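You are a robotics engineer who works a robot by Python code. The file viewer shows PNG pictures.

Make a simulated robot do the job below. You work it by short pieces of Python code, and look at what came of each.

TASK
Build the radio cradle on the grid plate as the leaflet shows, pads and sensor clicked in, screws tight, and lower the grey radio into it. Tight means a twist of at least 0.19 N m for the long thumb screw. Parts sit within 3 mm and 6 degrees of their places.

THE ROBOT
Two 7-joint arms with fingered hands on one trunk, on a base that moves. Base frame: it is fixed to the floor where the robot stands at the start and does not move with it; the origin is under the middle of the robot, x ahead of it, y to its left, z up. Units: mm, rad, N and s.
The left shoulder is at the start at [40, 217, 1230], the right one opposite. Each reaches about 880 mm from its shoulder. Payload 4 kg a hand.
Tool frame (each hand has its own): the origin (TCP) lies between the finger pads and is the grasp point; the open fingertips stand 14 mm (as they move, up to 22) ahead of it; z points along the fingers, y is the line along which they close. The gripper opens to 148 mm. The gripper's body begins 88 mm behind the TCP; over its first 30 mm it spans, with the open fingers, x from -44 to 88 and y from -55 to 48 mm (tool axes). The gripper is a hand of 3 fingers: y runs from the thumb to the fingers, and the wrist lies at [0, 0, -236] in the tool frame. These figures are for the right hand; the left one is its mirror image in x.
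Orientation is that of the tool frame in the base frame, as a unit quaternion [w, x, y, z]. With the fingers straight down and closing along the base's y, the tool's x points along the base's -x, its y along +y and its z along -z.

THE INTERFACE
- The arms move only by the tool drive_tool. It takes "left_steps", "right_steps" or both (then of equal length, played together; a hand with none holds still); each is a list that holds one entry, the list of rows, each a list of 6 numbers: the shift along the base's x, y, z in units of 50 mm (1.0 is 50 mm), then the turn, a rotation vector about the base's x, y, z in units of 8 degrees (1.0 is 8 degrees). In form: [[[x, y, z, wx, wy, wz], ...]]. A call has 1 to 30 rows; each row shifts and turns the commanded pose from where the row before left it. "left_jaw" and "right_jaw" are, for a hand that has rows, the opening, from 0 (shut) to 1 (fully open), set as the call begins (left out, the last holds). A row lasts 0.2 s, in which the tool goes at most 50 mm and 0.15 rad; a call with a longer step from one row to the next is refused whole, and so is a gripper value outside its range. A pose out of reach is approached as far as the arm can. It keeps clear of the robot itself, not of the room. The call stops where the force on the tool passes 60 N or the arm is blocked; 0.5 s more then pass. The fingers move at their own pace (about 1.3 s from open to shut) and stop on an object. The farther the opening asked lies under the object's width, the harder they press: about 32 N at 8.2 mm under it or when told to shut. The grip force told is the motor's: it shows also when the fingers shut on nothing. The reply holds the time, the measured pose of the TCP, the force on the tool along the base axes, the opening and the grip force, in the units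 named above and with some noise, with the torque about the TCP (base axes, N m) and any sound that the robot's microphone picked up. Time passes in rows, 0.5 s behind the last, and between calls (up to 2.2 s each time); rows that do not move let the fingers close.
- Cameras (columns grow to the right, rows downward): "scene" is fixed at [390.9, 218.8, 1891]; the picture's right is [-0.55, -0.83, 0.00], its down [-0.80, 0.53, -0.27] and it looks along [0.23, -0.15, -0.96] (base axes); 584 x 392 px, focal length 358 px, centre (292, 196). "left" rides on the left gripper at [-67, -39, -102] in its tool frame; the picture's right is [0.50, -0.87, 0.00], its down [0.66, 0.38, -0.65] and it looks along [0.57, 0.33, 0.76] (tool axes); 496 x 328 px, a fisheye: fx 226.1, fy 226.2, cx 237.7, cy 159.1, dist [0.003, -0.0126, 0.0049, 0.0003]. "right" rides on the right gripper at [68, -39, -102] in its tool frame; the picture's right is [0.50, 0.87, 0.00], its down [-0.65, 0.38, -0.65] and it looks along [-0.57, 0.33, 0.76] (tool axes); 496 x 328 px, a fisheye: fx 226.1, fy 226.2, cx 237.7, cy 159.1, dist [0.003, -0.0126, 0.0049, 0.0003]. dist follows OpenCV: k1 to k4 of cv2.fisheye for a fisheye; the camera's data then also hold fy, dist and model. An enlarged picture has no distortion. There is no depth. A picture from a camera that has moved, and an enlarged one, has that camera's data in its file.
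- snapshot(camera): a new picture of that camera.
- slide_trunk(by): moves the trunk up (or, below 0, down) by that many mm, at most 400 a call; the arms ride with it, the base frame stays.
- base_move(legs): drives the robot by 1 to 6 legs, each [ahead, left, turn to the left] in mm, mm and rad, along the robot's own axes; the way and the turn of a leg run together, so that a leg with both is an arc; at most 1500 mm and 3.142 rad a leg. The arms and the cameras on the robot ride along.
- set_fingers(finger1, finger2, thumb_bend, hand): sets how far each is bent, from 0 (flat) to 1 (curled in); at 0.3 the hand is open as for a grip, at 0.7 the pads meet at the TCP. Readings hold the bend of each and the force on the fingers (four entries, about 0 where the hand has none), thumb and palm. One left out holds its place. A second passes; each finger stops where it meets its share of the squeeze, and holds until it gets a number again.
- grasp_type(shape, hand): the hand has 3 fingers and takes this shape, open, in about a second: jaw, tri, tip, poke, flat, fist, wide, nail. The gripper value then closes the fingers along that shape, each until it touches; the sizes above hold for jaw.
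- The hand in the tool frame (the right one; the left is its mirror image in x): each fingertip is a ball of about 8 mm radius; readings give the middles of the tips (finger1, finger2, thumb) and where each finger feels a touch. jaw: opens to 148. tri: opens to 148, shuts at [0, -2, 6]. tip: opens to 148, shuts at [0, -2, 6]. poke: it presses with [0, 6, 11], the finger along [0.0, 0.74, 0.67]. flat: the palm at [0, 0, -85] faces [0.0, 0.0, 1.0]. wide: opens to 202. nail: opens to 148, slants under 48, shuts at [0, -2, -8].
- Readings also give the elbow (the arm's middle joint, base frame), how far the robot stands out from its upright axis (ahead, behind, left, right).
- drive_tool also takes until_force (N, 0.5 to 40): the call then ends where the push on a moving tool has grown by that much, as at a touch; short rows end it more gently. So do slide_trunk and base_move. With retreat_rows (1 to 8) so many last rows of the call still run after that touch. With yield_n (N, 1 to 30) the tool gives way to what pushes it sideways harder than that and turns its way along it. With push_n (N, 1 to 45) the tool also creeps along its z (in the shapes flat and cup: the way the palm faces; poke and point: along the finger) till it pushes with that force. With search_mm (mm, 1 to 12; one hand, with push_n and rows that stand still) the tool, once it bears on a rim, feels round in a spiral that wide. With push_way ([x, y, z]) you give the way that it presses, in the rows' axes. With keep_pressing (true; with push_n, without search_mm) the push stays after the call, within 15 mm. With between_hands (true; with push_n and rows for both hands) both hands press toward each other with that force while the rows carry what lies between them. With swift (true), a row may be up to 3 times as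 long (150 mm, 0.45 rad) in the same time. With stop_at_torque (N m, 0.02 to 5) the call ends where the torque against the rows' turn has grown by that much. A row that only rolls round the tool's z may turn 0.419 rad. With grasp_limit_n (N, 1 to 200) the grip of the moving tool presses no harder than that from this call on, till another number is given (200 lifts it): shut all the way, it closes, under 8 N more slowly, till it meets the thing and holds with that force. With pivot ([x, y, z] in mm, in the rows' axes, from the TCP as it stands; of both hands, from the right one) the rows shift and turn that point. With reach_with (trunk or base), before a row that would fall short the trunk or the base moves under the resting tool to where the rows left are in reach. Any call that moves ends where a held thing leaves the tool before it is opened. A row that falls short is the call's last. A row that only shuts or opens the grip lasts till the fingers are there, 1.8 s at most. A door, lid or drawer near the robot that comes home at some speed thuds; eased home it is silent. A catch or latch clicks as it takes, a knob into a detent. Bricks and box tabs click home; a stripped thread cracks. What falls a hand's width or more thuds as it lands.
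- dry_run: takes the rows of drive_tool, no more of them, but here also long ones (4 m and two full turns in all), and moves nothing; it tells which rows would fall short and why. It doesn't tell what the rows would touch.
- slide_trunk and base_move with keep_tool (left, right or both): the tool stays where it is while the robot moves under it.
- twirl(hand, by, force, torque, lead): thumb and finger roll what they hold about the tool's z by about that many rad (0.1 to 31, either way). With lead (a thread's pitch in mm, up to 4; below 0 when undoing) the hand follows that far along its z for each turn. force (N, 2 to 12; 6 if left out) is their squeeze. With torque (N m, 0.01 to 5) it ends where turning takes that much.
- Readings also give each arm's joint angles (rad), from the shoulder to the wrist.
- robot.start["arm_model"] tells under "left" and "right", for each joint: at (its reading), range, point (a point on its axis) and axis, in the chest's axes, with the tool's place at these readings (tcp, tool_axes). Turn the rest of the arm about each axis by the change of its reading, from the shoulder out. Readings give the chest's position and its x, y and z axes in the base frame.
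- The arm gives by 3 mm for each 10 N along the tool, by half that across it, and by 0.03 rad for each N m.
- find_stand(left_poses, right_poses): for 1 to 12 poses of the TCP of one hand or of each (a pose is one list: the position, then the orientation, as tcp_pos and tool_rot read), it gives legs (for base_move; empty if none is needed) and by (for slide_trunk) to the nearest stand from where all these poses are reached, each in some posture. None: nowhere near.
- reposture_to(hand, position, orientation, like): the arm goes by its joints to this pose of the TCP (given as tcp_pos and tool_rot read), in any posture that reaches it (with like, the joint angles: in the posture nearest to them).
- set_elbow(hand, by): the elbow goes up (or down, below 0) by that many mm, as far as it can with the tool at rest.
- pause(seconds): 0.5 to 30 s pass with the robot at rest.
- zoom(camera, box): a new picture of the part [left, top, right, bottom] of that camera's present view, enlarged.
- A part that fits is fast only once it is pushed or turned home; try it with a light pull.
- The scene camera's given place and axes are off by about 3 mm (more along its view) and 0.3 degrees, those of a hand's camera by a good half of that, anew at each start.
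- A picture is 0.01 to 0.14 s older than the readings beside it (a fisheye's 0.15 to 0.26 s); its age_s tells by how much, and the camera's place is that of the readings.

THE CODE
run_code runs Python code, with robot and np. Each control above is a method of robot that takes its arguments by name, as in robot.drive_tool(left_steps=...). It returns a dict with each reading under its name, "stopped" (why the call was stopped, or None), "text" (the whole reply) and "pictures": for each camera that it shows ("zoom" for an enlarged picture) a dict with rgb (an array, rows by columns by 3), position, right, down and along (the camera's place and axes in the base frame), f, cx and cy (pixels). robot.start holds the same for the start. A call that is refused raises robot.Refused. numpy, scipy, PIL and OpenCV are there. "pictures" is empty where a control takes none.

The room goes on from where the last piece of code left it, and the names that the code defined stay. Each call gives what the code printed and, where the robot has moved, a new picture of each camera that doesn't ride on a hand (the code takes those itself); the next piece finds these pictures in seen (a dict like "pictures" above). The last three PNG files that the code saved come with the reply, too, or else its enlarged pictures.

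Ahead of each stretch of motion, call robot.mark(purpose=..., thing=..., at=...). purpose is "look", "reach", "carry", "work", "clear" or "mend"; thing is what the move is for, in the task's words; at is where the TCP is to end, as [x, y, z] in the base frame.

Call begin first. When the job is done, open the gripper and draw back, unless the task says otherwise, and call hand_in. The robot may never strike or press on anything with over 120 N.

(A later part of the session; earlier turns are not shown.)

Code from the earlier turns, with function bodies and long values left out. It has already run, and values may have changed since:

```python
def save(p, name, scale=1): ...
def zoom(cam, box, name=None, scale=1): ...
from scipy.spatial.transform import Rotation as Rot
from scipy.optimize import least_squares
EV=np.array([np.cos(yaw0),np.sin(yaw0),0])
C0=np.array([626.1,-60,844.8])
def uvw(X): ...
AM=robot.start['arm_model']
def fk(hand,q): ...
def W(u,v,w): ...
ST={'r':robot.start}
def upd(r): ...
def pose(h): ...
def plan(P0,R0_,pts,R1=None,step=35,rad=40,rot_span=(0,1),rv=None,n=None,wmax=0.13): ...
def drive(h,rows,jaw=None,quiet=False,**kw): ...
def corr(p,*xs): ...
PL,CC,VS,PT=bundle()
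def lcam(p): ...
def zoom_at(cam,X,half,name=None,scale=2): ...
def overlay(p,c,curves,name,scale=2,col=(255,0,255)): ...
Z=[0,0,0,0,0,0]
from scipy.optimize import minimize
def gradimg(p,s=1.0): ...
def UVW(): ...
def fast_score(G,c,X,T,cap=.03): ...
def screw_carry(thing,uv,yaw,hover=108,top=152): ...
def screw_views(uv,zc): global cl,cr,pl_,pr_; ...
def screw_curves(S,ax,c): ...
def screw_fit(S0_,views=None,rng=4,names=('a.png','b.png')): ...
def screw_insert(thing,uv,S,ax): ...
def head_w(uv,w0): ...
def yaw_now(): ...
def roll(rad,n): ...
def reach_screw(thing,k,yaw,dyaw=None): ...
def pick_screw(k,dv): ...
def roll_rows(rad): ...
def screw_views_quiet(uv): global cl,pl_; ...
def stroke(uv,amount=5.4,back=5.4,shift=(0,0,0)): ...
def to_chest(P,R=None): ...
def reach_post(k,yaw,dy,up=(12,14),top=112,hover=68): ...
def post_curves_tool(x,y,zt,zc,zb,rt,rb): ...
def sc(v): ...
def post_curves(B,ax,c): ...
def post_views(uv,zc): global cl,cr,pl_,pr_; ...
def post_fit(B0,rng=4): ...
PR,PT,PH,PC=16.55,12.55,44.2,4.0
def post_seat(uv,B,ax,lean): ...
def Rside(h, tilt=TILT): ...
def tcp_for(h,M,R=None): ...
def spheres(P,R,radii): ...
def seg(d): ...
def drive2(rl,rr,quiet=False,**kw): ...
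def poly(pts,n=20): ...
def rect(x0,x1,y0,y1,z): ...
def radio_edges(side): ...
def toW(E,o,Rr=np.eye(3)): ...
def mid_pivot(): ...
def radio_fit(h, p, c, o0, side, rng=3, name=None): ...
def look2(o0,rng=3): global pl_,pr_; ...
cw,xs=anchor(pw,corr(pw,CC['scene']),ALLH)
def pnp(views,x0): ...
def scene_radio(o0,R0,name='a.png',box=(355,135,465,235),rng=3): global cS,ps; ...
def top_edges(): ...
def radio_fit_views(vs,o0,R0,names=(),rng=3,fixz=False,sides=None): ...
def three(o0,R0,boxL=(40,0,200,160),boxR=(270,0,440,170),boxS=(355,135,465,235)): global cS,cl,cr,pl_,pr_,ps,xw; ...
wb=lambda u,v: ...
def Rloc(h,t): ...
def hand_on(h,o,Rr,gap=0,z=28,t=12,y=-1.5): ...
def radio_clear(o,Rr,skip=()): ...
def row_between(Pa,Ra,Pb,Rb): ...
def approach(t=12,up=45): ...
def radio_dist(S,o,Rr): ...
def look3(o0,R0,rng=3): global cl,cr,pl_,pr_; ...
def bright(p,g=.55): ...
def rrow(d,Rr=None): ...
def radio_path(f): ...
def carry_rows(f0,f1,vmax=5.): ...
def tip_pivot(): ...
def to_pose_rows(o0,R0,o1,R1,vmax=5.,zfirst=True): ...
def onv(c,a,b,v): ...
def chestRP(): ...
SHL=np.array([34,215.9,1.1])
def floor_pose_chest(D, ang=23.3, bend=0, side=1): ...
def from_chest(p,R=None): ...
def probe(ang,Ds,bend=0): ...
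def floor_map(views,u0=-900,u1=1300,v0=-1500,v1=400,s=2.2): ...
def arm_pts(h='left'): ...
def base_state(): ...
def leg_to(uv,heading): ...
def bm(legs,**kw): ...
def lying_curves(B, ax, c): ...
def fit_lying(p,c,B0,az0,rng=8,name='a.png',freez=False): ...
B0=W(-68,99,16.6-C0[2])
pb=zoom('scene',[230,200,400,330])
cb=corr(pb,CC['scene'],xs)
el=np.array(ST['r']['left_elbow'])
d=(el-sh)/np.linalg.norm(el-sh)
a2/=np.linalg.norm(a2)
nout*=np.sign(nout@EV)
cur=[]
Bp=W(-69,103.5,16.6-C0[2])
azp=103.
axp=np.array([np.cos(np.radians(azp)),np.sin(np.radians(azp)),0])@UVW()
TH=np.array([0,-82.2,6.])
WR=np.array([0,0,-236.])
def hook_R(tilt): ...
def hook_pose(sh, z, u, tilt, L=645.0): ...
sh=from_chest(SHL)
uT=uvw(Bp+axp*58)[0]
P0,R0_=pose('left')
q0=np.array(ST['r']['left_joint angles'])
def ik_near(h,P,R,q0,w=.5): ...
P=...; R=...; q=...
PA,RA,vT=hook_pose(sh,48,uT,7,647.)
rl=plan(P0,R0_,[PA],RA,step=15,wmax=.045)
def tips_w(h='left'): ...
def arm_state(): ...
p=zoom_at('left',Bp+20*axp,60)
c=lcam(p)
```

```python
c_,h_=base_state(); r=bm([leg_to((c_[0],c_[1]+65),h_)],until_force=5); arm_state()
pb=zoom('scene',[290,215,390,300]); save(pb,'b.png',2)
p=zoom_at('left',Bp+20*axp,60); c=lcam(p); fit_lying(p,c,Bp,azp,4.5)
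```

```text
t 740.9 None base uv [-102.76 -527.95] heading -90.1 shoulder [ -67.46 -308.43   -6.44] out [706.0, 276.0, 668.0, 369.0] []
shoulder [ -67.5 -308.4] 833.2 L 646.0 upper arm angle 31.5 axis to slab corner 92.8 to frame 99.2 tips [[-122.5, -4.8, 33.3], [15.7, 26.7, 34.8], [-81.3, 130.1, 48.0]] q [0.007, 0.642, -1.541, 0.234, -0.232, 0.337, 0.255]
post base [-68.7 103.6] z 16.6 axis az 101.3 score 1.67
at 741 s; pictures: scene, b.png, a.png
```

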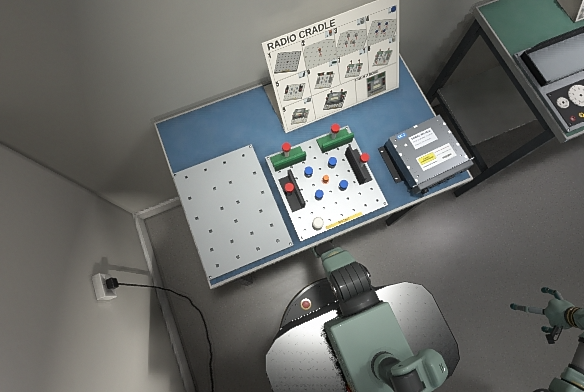

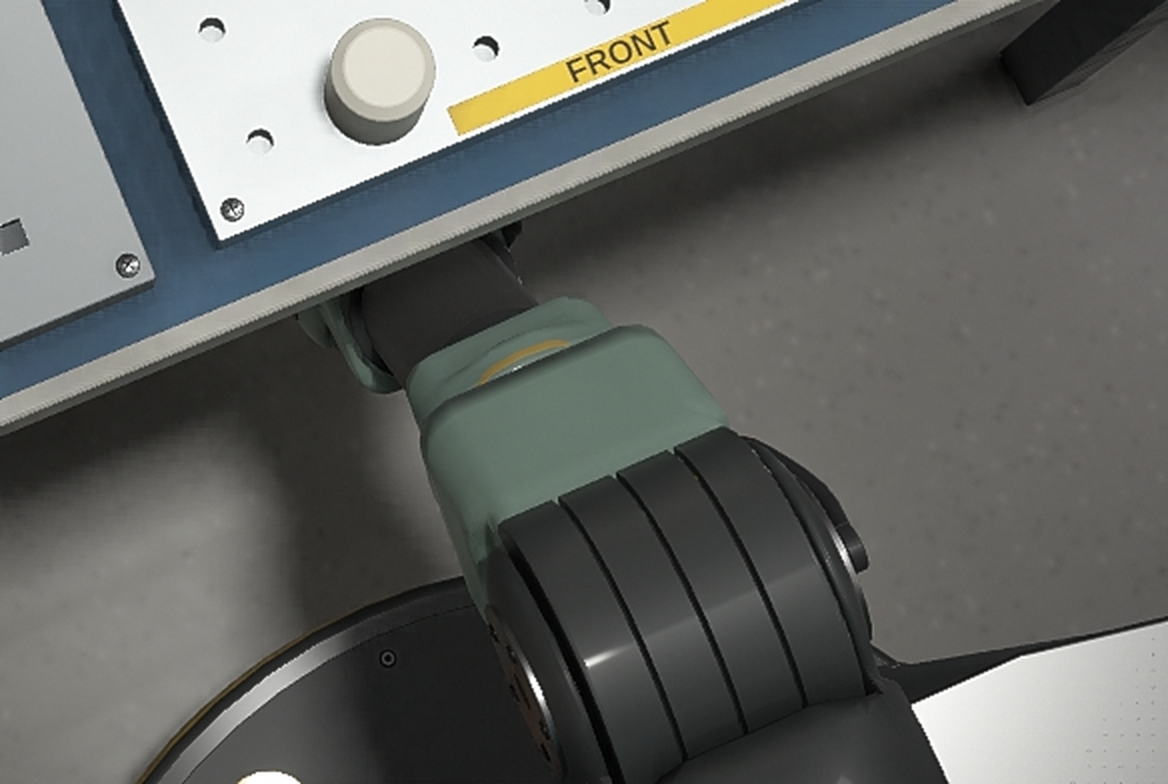

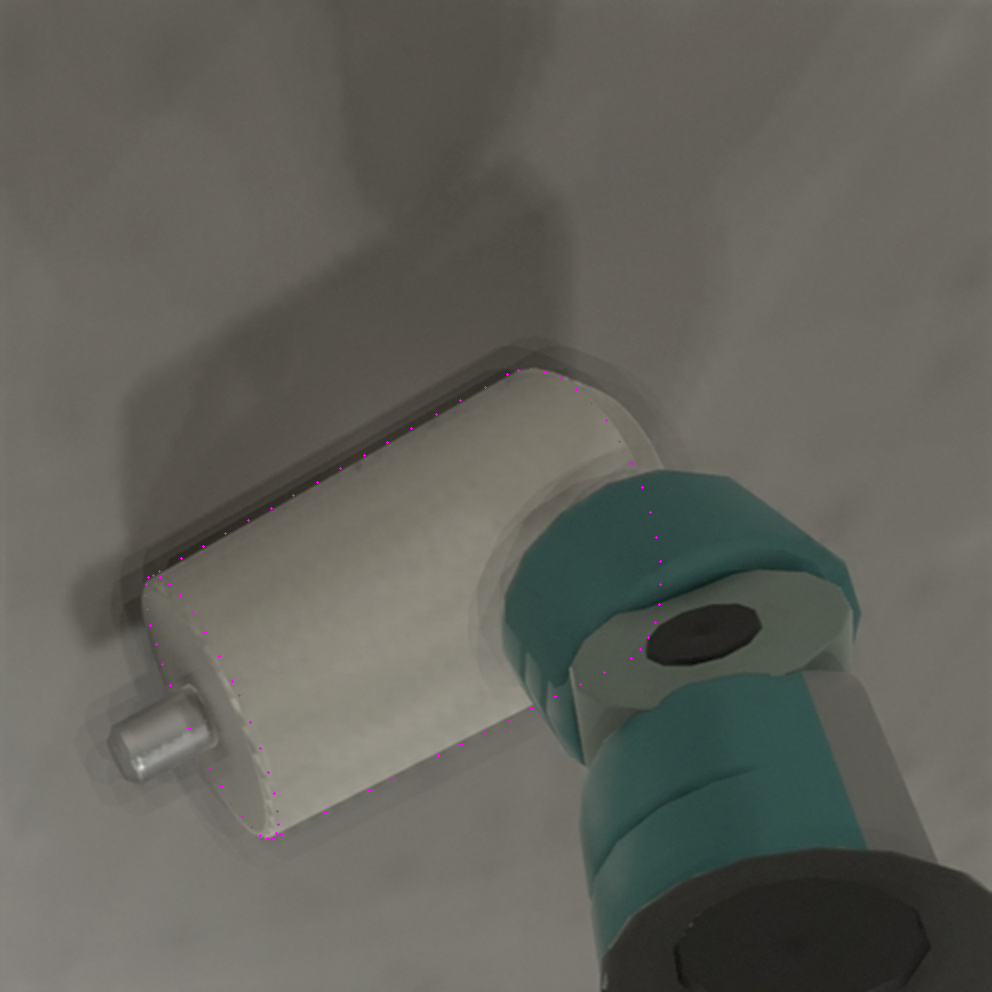

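```python
c_,h_=base_state(); r=bm([leg_to((c_[0],c_[1]+26),h_)],until_force=5); arm_state()
pb=zoom('scene',[290,215,390,300]); save(pb,'b.png',2)
p=zoom_at('left',Bp+20*axp,60); c=lcam(p); B1,ax1,az1=fit_lying(p,c,Bp,azp,4.5); fit_lying(p,c,Bp,azp,3,'c.png',True)
```

```text
t 742.3 None base uv [-103.41 -500.27] heading -90.1 shoulder [ -65.79 -283.84   -6.66] out [706.0, 276.0, 668.0, 370.0] []
shoulder [ -65.8 -283.8] 833.0 L 645.8 upper arm angle 32.1 axis to slab corner 70.8 to frame 76.6 tips [[-122.4, 20.6, 33.8], [15.8, 52.3, 35.3], [-81.3, 155.5, 48.5]] q [0.007, 0.642, -1.541, 0.234, -0.232, 0.337, 0.255]
post base [-67.9 102.7] z 16.6 axis az 102.0 score 2.06
post base [-71.  100.3] z 21.4 axis az 101.5 score 2.18
at 742 s; pictures: scene, b.png, a.png, c.png
```

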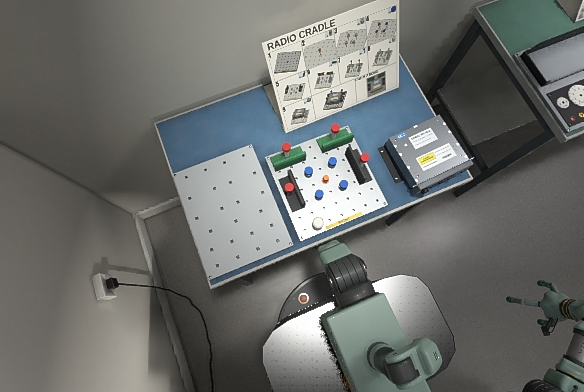

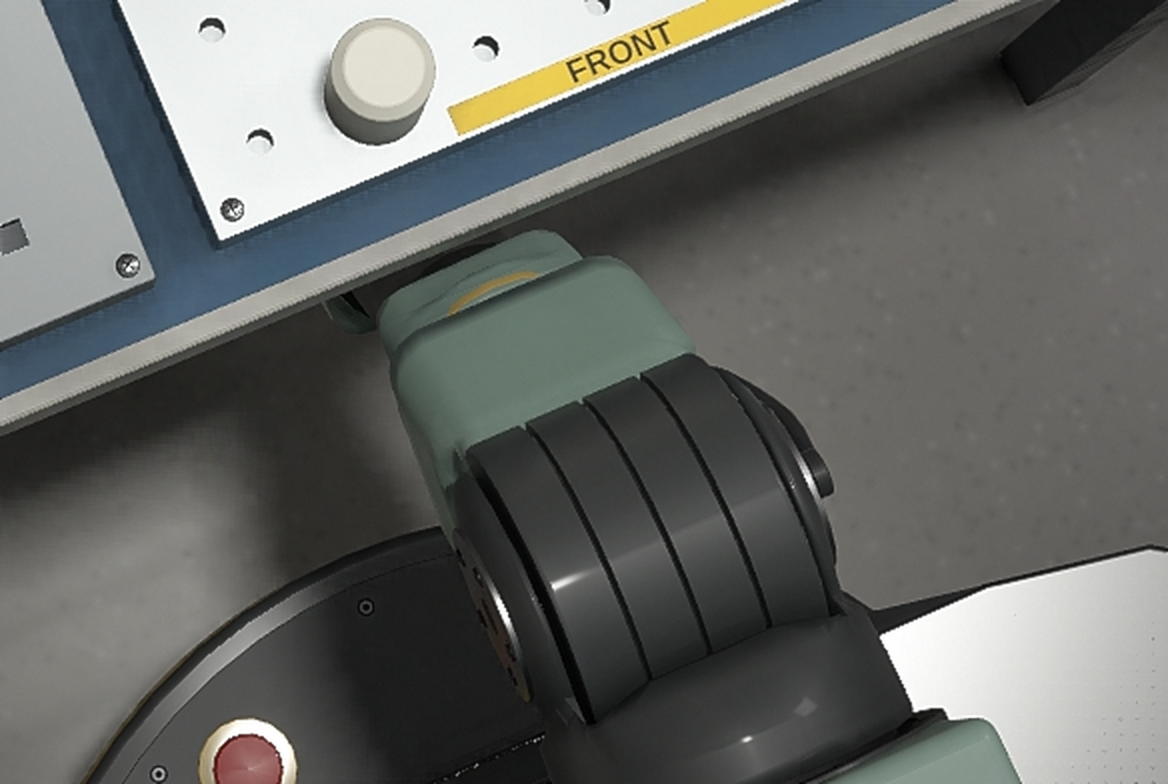

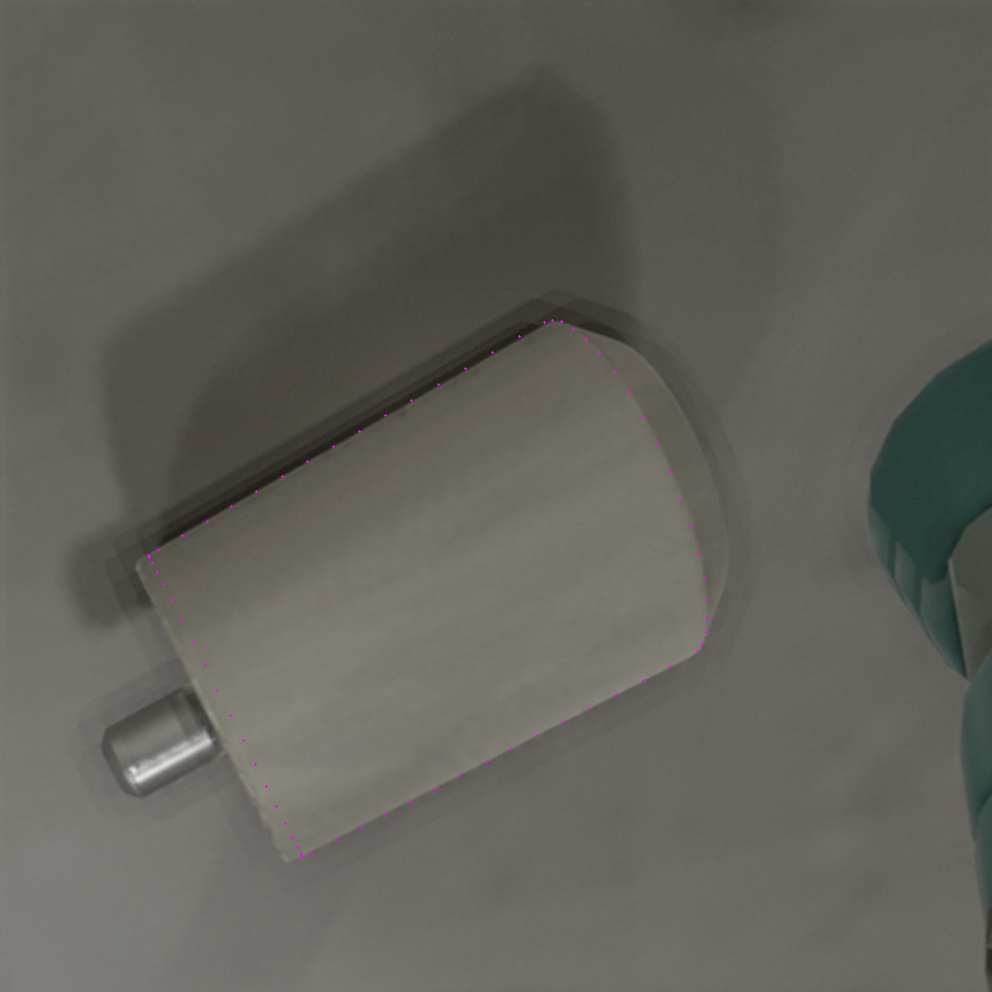

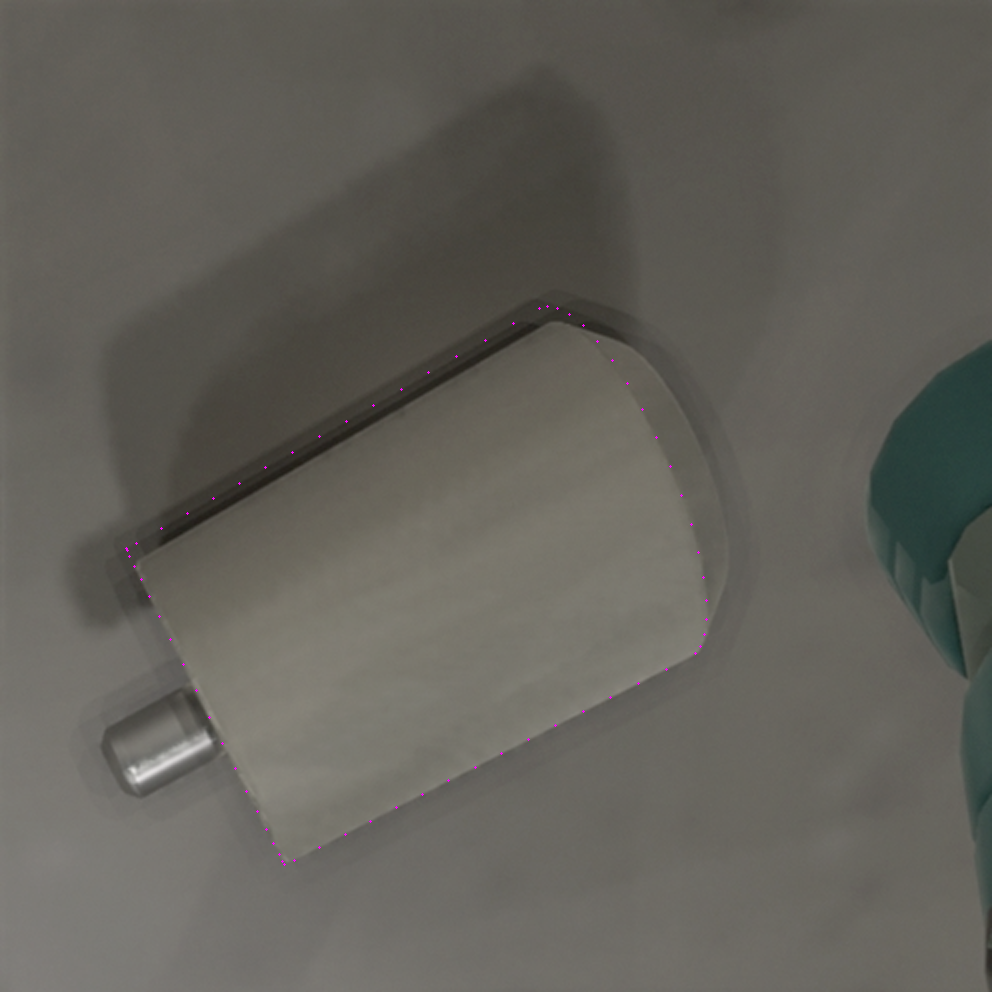

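```python
Bp=W(-67.7,101.5,16.6-C0[2]); azp=102.; axp=np.array([np.cos(np.radians(azp)),np.sin(np.radians(azp)),0])@UVW(); PH_=45.8
sh=from_chest(SHL); P0,R0_=pose('left'); T0=P0+R0_@TH; D0=np.linalg.norm(T0-sh)
def thumb_at(s,D):
    q=Bp+axp*s; q=q.copy(); h=np.linalg.norm((q-sh)[:2]); q[2]=sh[2]-np.sqrt(D*D-h*h); return q
def swing_rows(T0,P0,R0_,Ts):
    rows=[]; P,R,T=P0,R0_,T0
    for T2 in Ts:
        a,b=T-sh,T2-sh; ax=np.cross(a,b); ax=ax/np.linalg.norm(ax)*np.arcsin(np.linalg.norm(ax)/np.linalg.norm(a)/np.linalg.norm(b))
        R2=Rot.from_rotvec(ax).as_matrix()@R; P2=T2-R2@TH; rows.append(list(map(float,row_between(P,R,P2,R2)))); P,R,T=P2,R2,T2
    return rows
Ts=[thumb_at(55,D0+2),thumb_at(54,D0+3.8)]+[thumb_at(s,D0+3.8) for s in np.arange(50,21,-4)]
print([(uvw(t)[:2].round(1).tolist(),round(t[2],1)) for t in Ts])
rows=swing_rows(T0,P0,R0_,Ts); print(robot.dry_run(left_steps=[rows])['text'][:200])
r=drive('left',rows+[Z]*2,until_force=4); arm_state()
p=zoom_at('left',Bp,75); c=lcam(p); B1,ax1,az1=fit_lying(p,c,Bp-axp*30,azp,7.5)
```

```text
[([-79.1, 155.3], np.float64(46.0)), ([-78.9, 154.3], np.float64(43.4)), ([-78.1, 150.4], np.float64(41.2)), ([-77.3, 146.5], np.float64(39.1)), ([-76.4, 142.6], np.float64(36.9)), ([-75.6, 138.7], np.float64(34.8)), ([-74.8, 134.8], np.float64(32.8)), ([-73.9, 130.8], np.float64(30.7)), ([-73.1, 126.9], np.float64(28.7)), ([-72.3, 123.0], np.float64(26.7))]
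left hand would fall short: row 2 (row 2: the arm is stretched; short by 4.0 mm and 0.0 rad; no clear posture reaches the last pose from here; it does with the base 0.0 mm ahead and 200.0 to the left;
t=742.8 stop=None left P=[717.7 -14.8  43.9] uvw=[ -60.1    74.51 -795.77] F=[-0.2, -0.1, 1.8] T=[0.03, 0.01, 0.02] w=145.7 g=0.1 q=[0.01, 0.641, -1.548, 0.236, -0.236, 0.335, 0.264]
   > left hand out of reach, approached as far as the arm can: row 2 (row 2: the arm is stretched; short by 4.0 mm and 0.0 rad)
   > left joints allow a turn about the tool's z of: [3.491, -2.793]
   > stops so far: 1
shoulder [ -65.9 -283.5] 832.9 L 645.9 upper arm angle 32.1 axis to slab corner 70.6 to frame 76.5 tips [[-120.1, 19.4, 33.0], [18.1, 50.9, 34.1], [-78.9, 154.3, 47.5]] q [0.01, 0.641, -1.548, 0.236, -0.236, 0.335, 0.264]
post base [-63.9  78.3] z 16.6 axis az 101.5 score 0.79
at 743 s; pictures: scene, a.png
```

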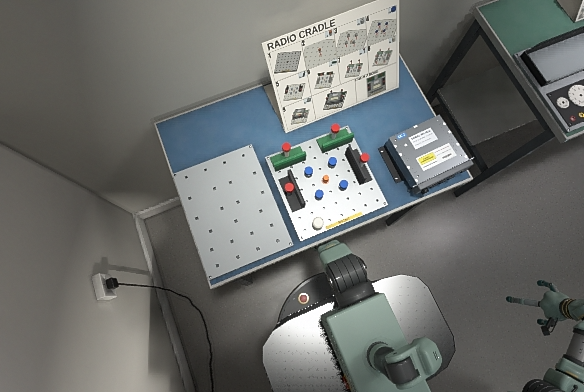

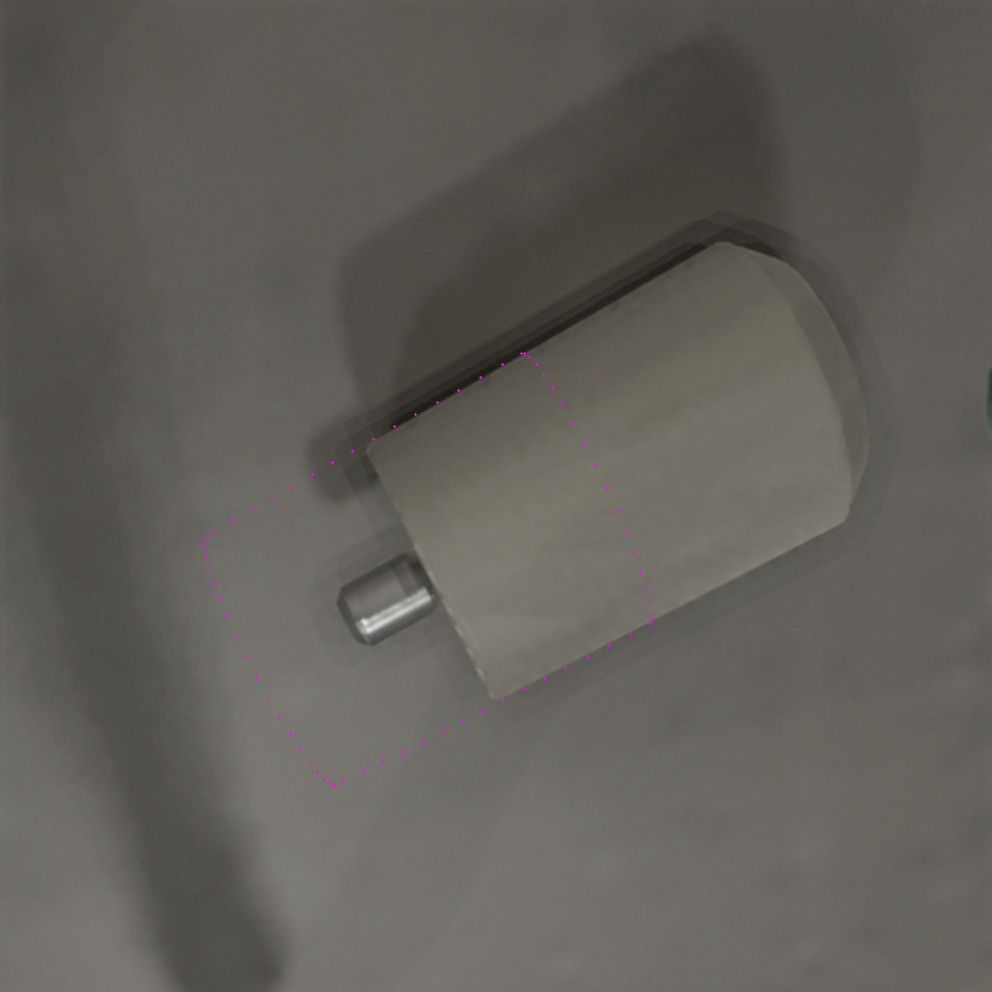

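```python
d=robot.dry_run(left_steps=[[Z]]); print(d['text'], d.keys())
P,R=pose('left'); print([ (P+R@np.array(t)).round(1) for t in ST['r']['left_fingertips']], ST['r']['trunk travel left (down, up)'])
for e in (0,1,2,3):
    P0,R0_=pose('left'); T0=P0+R0_@TH; D0=np.linalg.norm(T0-sh)
    rows=swing_rows(T0,P0,R0_,[thumb_at(s,D0+e) for s in np.arange(50,21,-4)]); print(e,robot.dry_run(left_steps=[rows])['text'][:110])
```

```text
every row is in reach
left fingertips at the last pose, as now bent (base frame): [[674.0, 55.0, 33.0], [679.0, -87.0, 34.0], [799.0, -12.0, 48.0]] dict_keys(['stopped', 'text', 'every row is in reach', 'left fingertips at the last pose, as now bent (base frame)', 'pictures'])
[array([674.9,  54.6,  33. ]), array([679.7, -87.2,  34.1]), array([799.6, -11.5,  47.5])] [-3.0, 503.0]
0 every row is in reach
left fingertips at the last pose, as now bent (base frame): [[642.0, 55.0, 21.0], [646.0
1 every row is in reach
left fingertips at the last pose, as now bent (base frame): [[642.0, 55.0, 20.0], [646.0
2 every row is in reach
left fingertips at the last pose, as now bent (base frame): [[642.0, 55.0, 19.0], [646.0
3 left hand would fall short: row 1 (row 1: the arm is stretched; short by 4.0 mm and 0.0 rad; no clear posture
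at 743 s; pictures: scene
```

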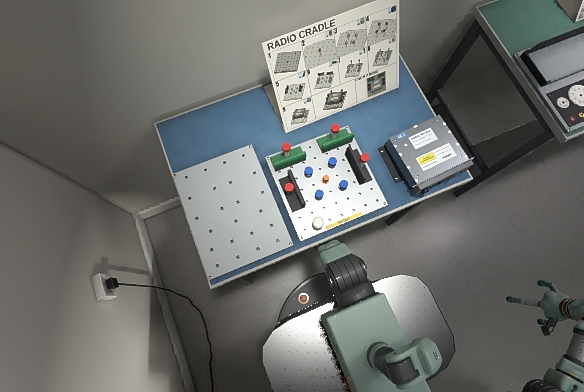

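```python
try:
    r=upd(robot.slide_trunk(by=-3)); print(r['stopped'],r['chest position'],r['trunk travel left (down, up)'])
except robot.Refused as e: print('refused',e)
sh=from_chest(SHL); P0,R0_=pose('left'); T0=P0+R0_@TH; D0=np.linalg.norm(T0-sh); arm_state()
Ts=[thumb_at(s,D0) for s in np.arange(50,21,-4)]; print([(uvw(t)[1].round(1),round(t[2],1)) for t in Ts])
r=drive('left',swing_rows(T0,P0,R0_,Ts)+[Z]*2,until_force=5); arm_state(); print(r['left_finger forces'])
p=zoom_at('left',Bp,75); c=lcam(p); B1,ax1,az1=fit_lying(p,c,Bp-axp*28,azp,7.5)
```

```text
None [160.5, 133.7, 830.8] [0.0, 506.0]
shoulder [ -66.9 -284.8] 831.5 L 646.5 upper arm angle 30.8 axis to slab corner 74.6 to frame 81.6 tips [[-119.9, 18.4, 30.7], [18.4, 49.7, 32.2], [-78.4, 153.2, 45.4]] q [0.012, 0.623, -1.541, 0.197, -0.236, 0.356, 0.246]
[(np.float64(150.4), np.float64(43.8)), (np.float64(146.5), np.float64(41.6)), (np.float64(142.6), np.float64(39.5)), (np.float64(138.7), np.float64(37.4)), (np.float64(134.8), np.float64(35.3)), (np.float64(130.8), np.float64(33.2)), (np.float64(126.9), np.float64(31.2)), (np.float64(123.0), np.float64(29.2))]
t=745.6 stop=stopped in row 7 (left hand): the force on the tool changed by as much as was asked; the commanded pose now lies on the row's line, as far along as the tool got left P=[702.7 -12.7  34.4] uvw=[ -59.32   59.38 -805.27] F=[0.7, -0.4, 7.6] T=[0.02, -0.54, 0.04] w=147.5 g=0.0 q=[0.002, 0.613, -1.452, 0.225, -0.344, 0.328, 0.288]
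   > left_touch: [-, -, [-0.2, -81.8, 9.9]]
   > left joints allow a turn about the tool's z of: [3.316, -2.967]
   > stops so far: 1
   > stopped in row 7 (left hand): the force on the tool changed by as much as was asked; the commanded pose now lies on the row's line, as far along as the tool got
shoulder [ -65.5 -284.6] 830.8 L 645.9 upper arm angle 30.6 axis to slab corner 75.2 to frame 82.4 tips [[-119.3, 4.2, 23.4], [19.0, 35.7, 25.5], [-78.1, 141.3, 37.9]] q [0.002, 0.613, -1.452, 0.225, -0.344, 0.328, 0.288]
[0.2, 0.1, 0.1, 0.1, 6.3, 0.0]
post base [-65.8 100.4] z 16.6 axis az 103.4 score 1.87
at 746 s; pictures: scene, a.png
```

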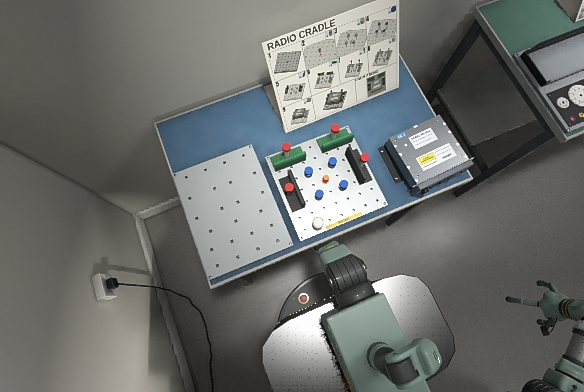

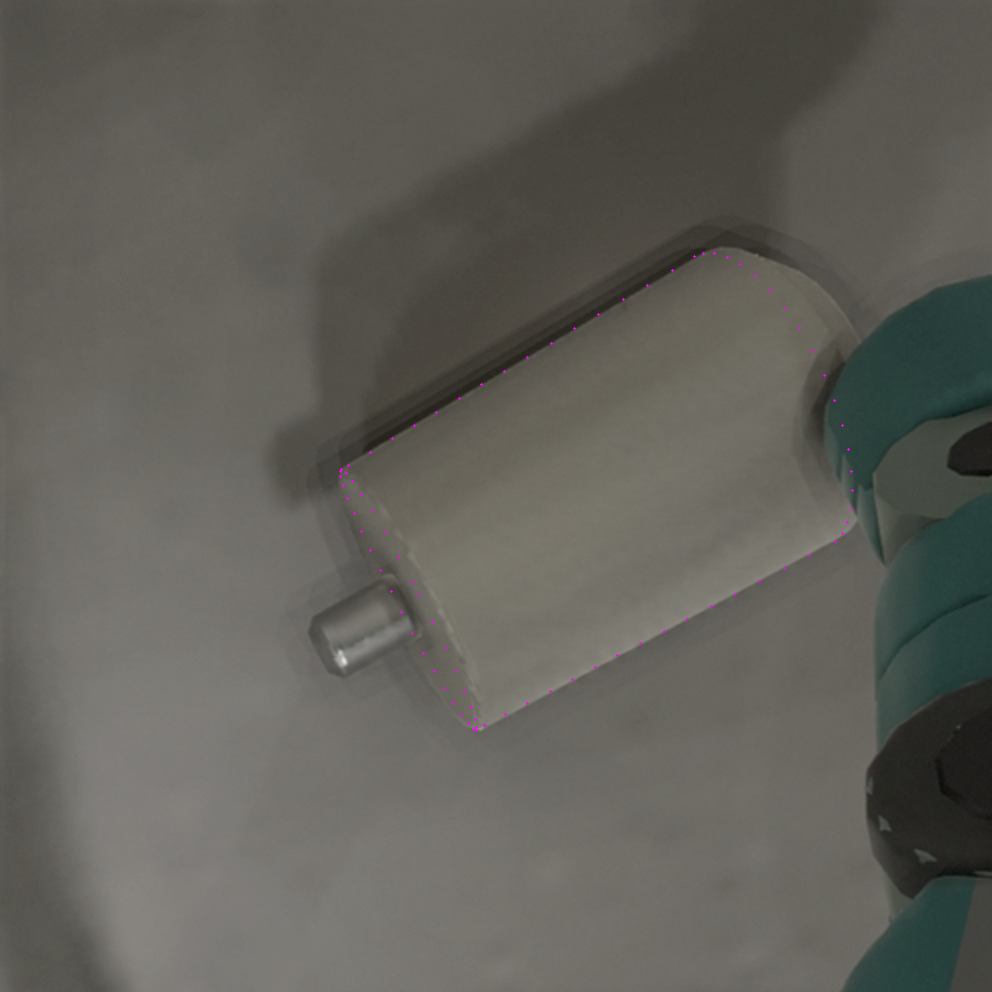

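```python
c_,h_=base_state(); r=bm([leg_to((c_[0],c_[1]-35),h_)],until_force=15); arm_state(); print(r['left_force'],r['left_finger forces'],r.get('left_touch'))
p=zoom_at('left',Bp-35*EV,75); c=lcam(p); B1,ax1,az1=fit_lying(p,c,Bp-EV*30,azp,9)
```

```text
t 747.0 None base uv [-106.2  -540.22] heading -89.82 shoulder [ -67.21 -319.45   -9.53] out [706.0, 276.0, 649.0, 370.0] []
shoulder [ -67.2 -319.4] 830.1 L 647.3 upper arm angle 29.6 axis to slab corner 107.5 to frame 115.6 tips [[-118.4, -32.6, 22.9], [19.9, -1.5, 24.5], [-76.1, 102.3, 33.9]] q [0.007, 0.599, -1.48, 0.187, -0.297, 0.374, 0.239]
[0.1, 0.6, -0.4] [0.1, 0.0, 0.0, 0.0, 0.0, 0.0] None
post base [-52.8  81.1] z 16.6 axis az 107.0 score 1.13
at 747 s; pictures: scene, a.png
```

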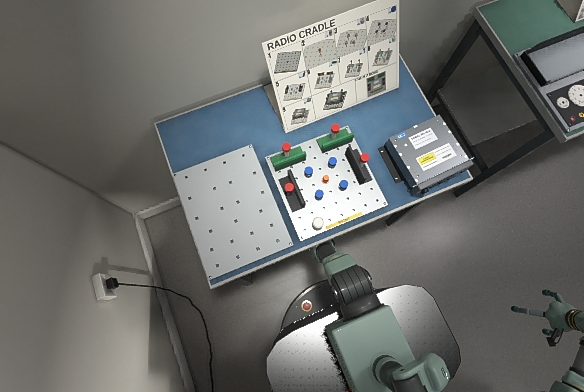

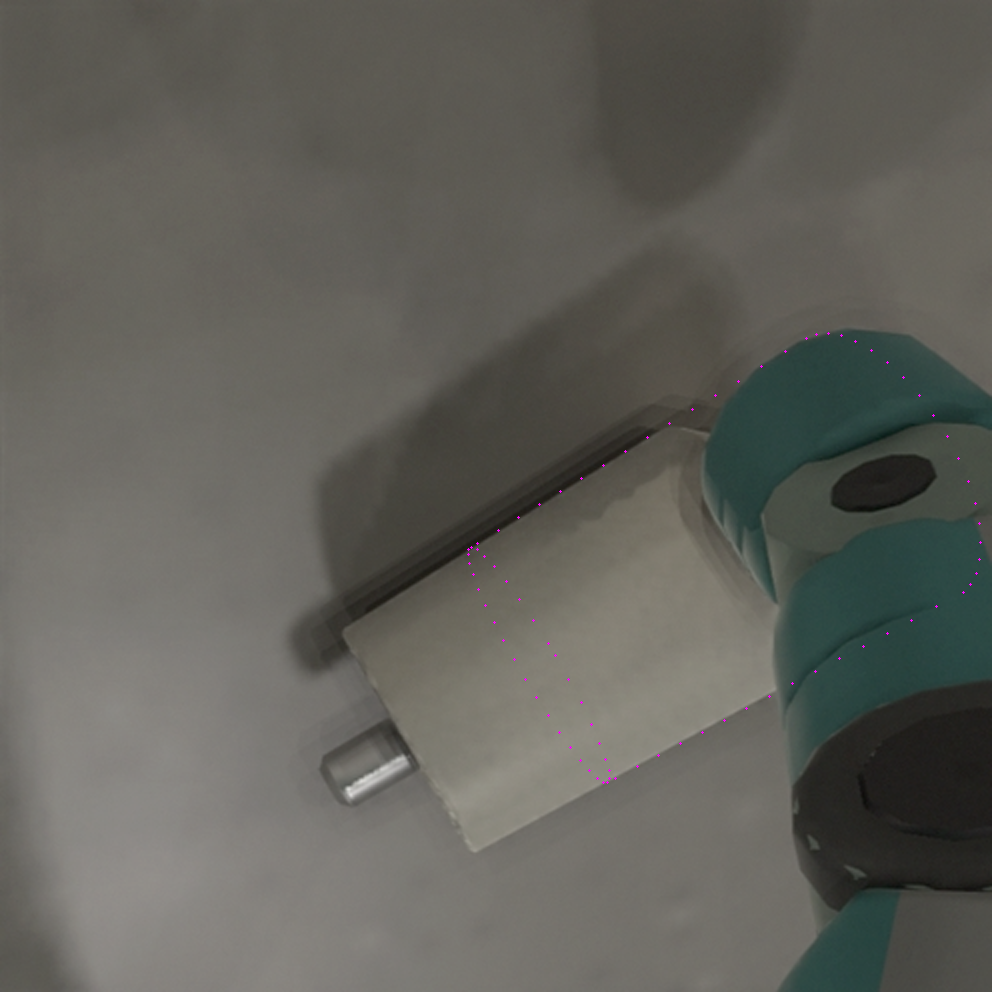

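```python
PH=45.6; PC=4.1; PR=16.6
B1,ax1,az1=fit_lying(p,c,W(-48,64,16.6-C0[2]),105,6); print(tips_w())
```

```text
post base [-47.3  64.3] z 16.6 axis az 107.4 score 2.11
[[-118.4  -32.6   22.9]
 [  19.9   -1.5   24.5]
 [ -76.1  102.3   33.9]]
at 747 s; pictures: a.png
```

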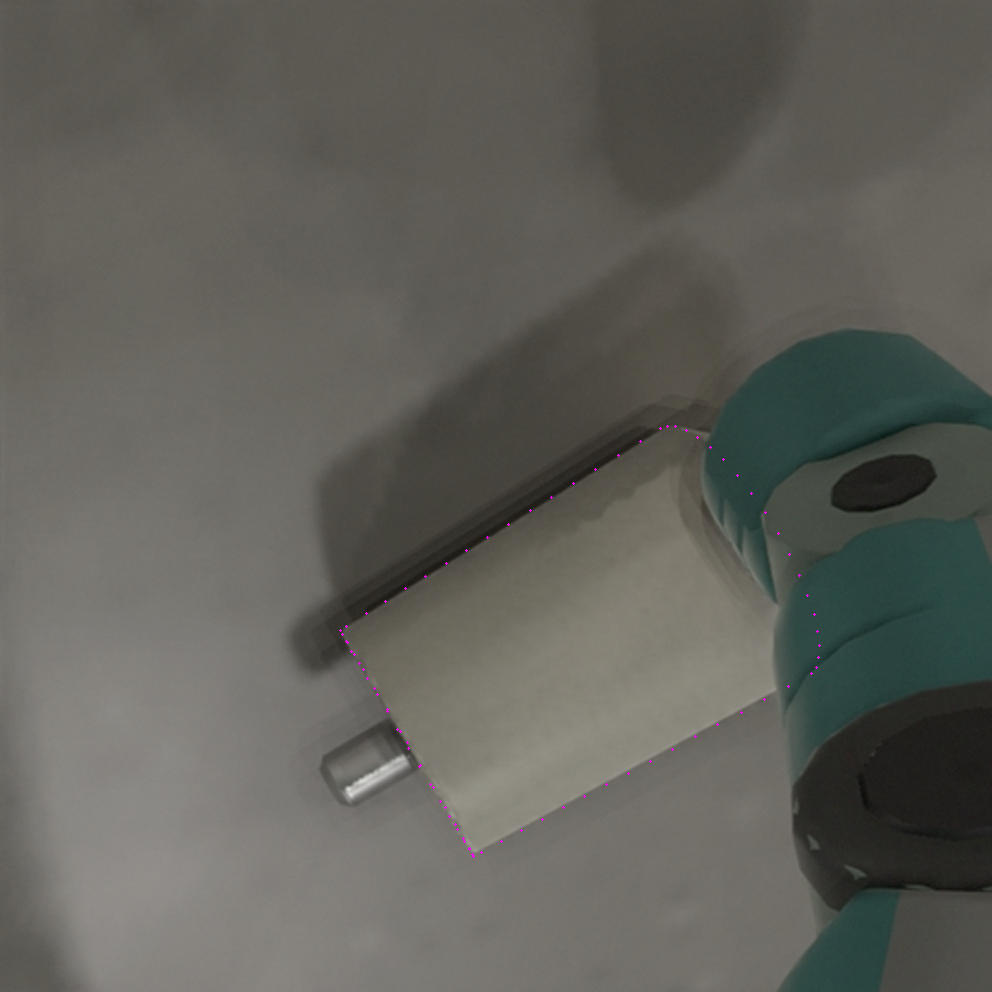

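```python
Bp,axp,azp=B1,ax1,az1
c_,h_=base_state(); r=bm([leg_to((c_[0]+9,c_[1]+35),h_)],until_force=5); arm_state()
p=zoom_at('left',Bp+20*axp,70); c=lcam(p); Bp,axp,azp=fit_lying(p,c,Bp,azp,4.5)
sh=from_chest(SHL); P0,R0_=pose('left'); T0=P0+R0_@TH; L0=np.linalg.norm(P0+R0_@WR-sh)
tilt0=np.degrees(np.arcsin(R0_[:,2]@axp)); print('tilt',tilt0,'thumb s',(T0-Bp)@axp,'L',L0)
def thumb_pose(s,tilt,zmin=18.5,L=646.):
    R=hook_R(tilt); q=Bp+axp*s; w=q+R@(WR-TH); h=np.linalg.norm((w-sh)[:2]); z=sh[2]-np.sqrt(L*L-h*h)-(R@(WR-TH))[2]
    q=q.copy(); q[2]=max(z,zmin); return q-R@TH,R,q
for s,t in((66,5),(59,4.5),(53,4),(45,3),(37,2),(30,1)): print(s,t,thumb_pose(s,t,L=min(L0,646.5))[2][2].round(1))
```

```text
t 748.3 None base uv [ -93.65 -499.11] heading -89.65 shoulder [ -58.75 -284.44   -8.81] out [706.0, 276.0, 649.0, 370.0] []
shoulder [ -58.7 -284.4] 830.9 L 646.4 upper arm angle 29.5 axis to slab corner 76.8 to frame 85.0 tips [[-108.7, 1.3, 24.0], [29.7, 32.5, 25.6], [-66.5, 137.0, 35.8]] q [0.007, 0.599, -1.48, 0.187, -0.295, 0.374, 0.239]
post base [-46.4  68.5] z 16.6 axis az 107.3 score 2.17
tilt 5.223361017161975 thumb s 71.4039634828658 L 646.4428552148839
66 5 34.4
59 4.5 30.9
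53 4 28.0
45 3 24.4
37 2 20.9
30 1 18.5
at 748 s; pictures: scene, a.png
```

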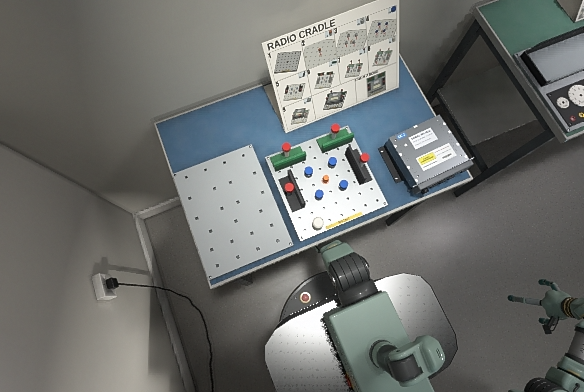

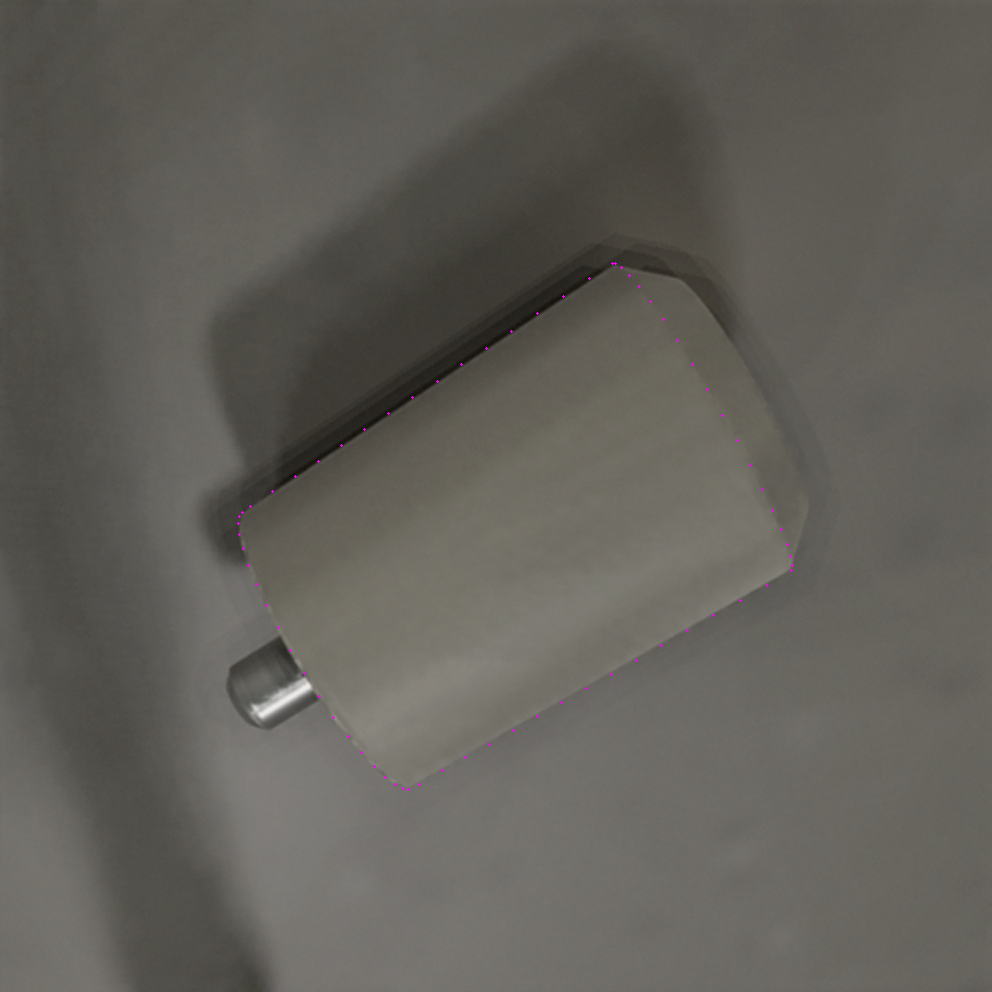

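```python
import inspect
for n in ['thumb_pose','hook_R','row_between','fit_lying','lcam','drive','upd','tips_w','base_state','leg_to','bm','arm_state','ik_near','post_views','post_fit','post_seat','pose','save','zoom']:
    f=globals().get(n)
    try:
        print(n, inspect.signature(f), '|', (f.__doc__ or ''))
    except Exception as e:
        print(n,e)
print(Bp, axp, azp, TH, WR)
print(base_state())
p=robot.snapshot(camera='left')['pictures']['left']
from PIL import Image
Image.fromarray(p['rgb']).resize((992,656),Image.LANCZOS).save('l.png')
```

```text
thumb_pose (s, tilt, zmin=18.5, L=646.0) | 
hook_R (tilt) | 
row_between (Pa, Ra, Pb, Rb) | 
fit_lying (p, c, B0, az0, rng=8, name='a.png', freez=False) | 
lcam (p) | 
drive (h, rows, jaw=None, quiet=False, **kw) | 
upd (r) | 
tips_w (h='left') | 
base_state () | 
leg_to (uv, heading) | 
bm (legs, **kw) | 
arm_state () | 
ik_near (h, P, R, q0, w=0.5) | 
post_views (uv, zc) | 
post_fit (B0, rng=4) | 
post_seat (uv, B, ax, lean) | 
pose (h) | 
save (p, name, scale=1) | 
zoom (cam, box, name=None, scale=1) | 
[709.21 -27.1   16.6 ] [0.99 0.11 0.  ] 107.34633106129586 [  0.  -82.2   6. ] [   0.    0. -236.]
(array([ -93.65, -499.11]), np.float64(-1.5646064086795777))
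at 748 s; pictures: l.png
```

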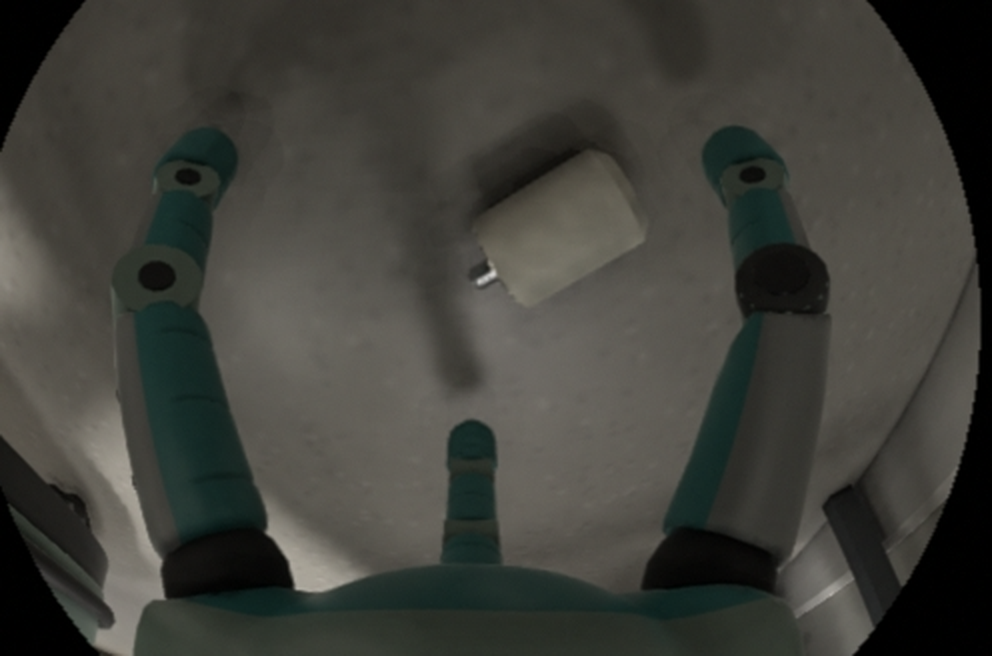

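```python
P0,R0=pose('left')
print(P0,uvw(P0),R0)
print(tips_w())
print(arm_state())
rows=[];Pa,Ra=P0,R0
for s,t in [(66,5),(59,4.5),(53,4),(45,3),(37,2),(30,1)]:
    P,R,th=thumb_pose(s,t,L=646.4)
    print(s,t,P,uvw(th)[:2],th[2])
    rows.append(row_between(Pa,Ra,P,R));Pa,Ra=P,R
print(np.round(rows,3))
print(robot.dry_run(left_steps=[[list(map(float,r)) for r in rows]])['text'])
```

```text
[697.9 -22.7  34.1] [ -48.6    56.56 -805.57] [[ 0.03 -1.    0.09]
 [-1.   -0.03 -0.  ]
 [ 0.01 -0.09 -1.  ]]
[[-108.7    1.3   24. ]
 [  29.7   32.5   25.6]
 [ -66.5  137.    35.8]]
shoulder [ -58.7 -284.4] 830.9 L 646.4 upper arm angle 29.5 axis to slab corner 76.8 to frame 85.0 tips [[-108.7, 1.3, 24.0], [29.7, 32.5, 25.6], [-66.5, 137.0, 35.8]] q [0.007, 0.599, -1.48, 0.187, -0.295, 0.374, 0.239]
None
66 5 [692.9  -28.94  33.27] [-66.09 131.5 ] 34.456400810899765
59 4.5 [685.94 -29.73  30.52] [-64.   124.82] 30.98493343754822
53 4 [679.98 -30.4   28.35] [-62.22 119.09] 28.09579677947832
45 3 [672.05 -31.3   26.15] [-59.83 111.45] 24.460743433021037
37 2 [664.14 -32.19  24.07] [-57.45 103.82] 20.94501227024284
30 1 [657.25 -32.97  23.06] [-55.36  97.14] 18.5
[[-0.1  -0.12 -0.02  0.04  0.04  0.56]
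 [-0.14 -0.02 -0.06 -0.01  0.06  0.  ]
 [-0.12 -0.01 -0.04 -0.01  0.06 -0.  ]
 [-0.16 -0.02 -0.04 -0.01  0.12  0.  ]
 [-0.16 -0.02 -0.04 -0.01  0.12 -0.  ]
 [-0.14 -0.02 -0.02 -0.01  0.12  0.  ]]
every row is in reach
left fingertips at the last pose, as now bent (base frame): [[609.0, 34.0, 16.0], [625.0, -107.0, 16.0], [739.0, -23.0, 18.0]]
at 748 s; pictures: scene
```

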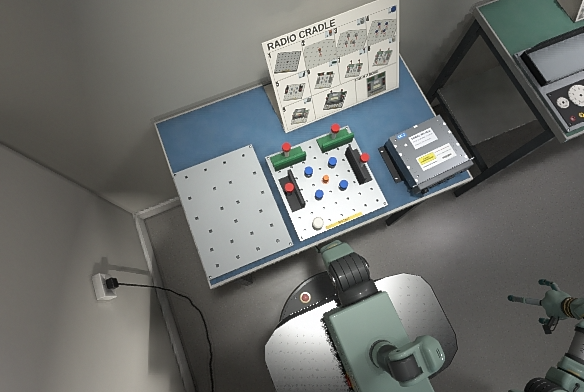

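```python
robot.mark(purpose='mend',thing='cream post that fell to the floor',at=[657.,-33.,23.])
r=drive('left',[list(map(float,x)) for x in rows],until_force=5)
print(arm_state())
p=robot.snapshot(camera='left')['pictures']['left']; save(p,'l.png',2)
```

```text
t=750.7 stop=None left P=[656.8 -33.8  22.8] uvw=[ -29.92   18.3  -816.87] F=[0.3, -0.2, 0.0] T=[0.0, 0.02, 0.0] w=146.6 g=0.0 q=[0.044, 0.616, -1.564, 0.311, -0.262, 0.335, 0.382]
   > left joints allow a turn about the tool's z of: [3.665, -2.967]
   > stops so far: 1
shoulder [ -59.7 -283.9] 830.3 L 645.5 upper arm angle 31.0 axis to slab corner 74.1 to frame 80.9 tips [[-85.2, -42.2, 16.4], [50.1, 0.1, 16.7], [-54.3, 96.9, 18.4]] q [0.044, 0.616, -1.564, 0.311, -0.262, 0.335, 0.382]
None
at 751 s; pictures: scene, l.png
```

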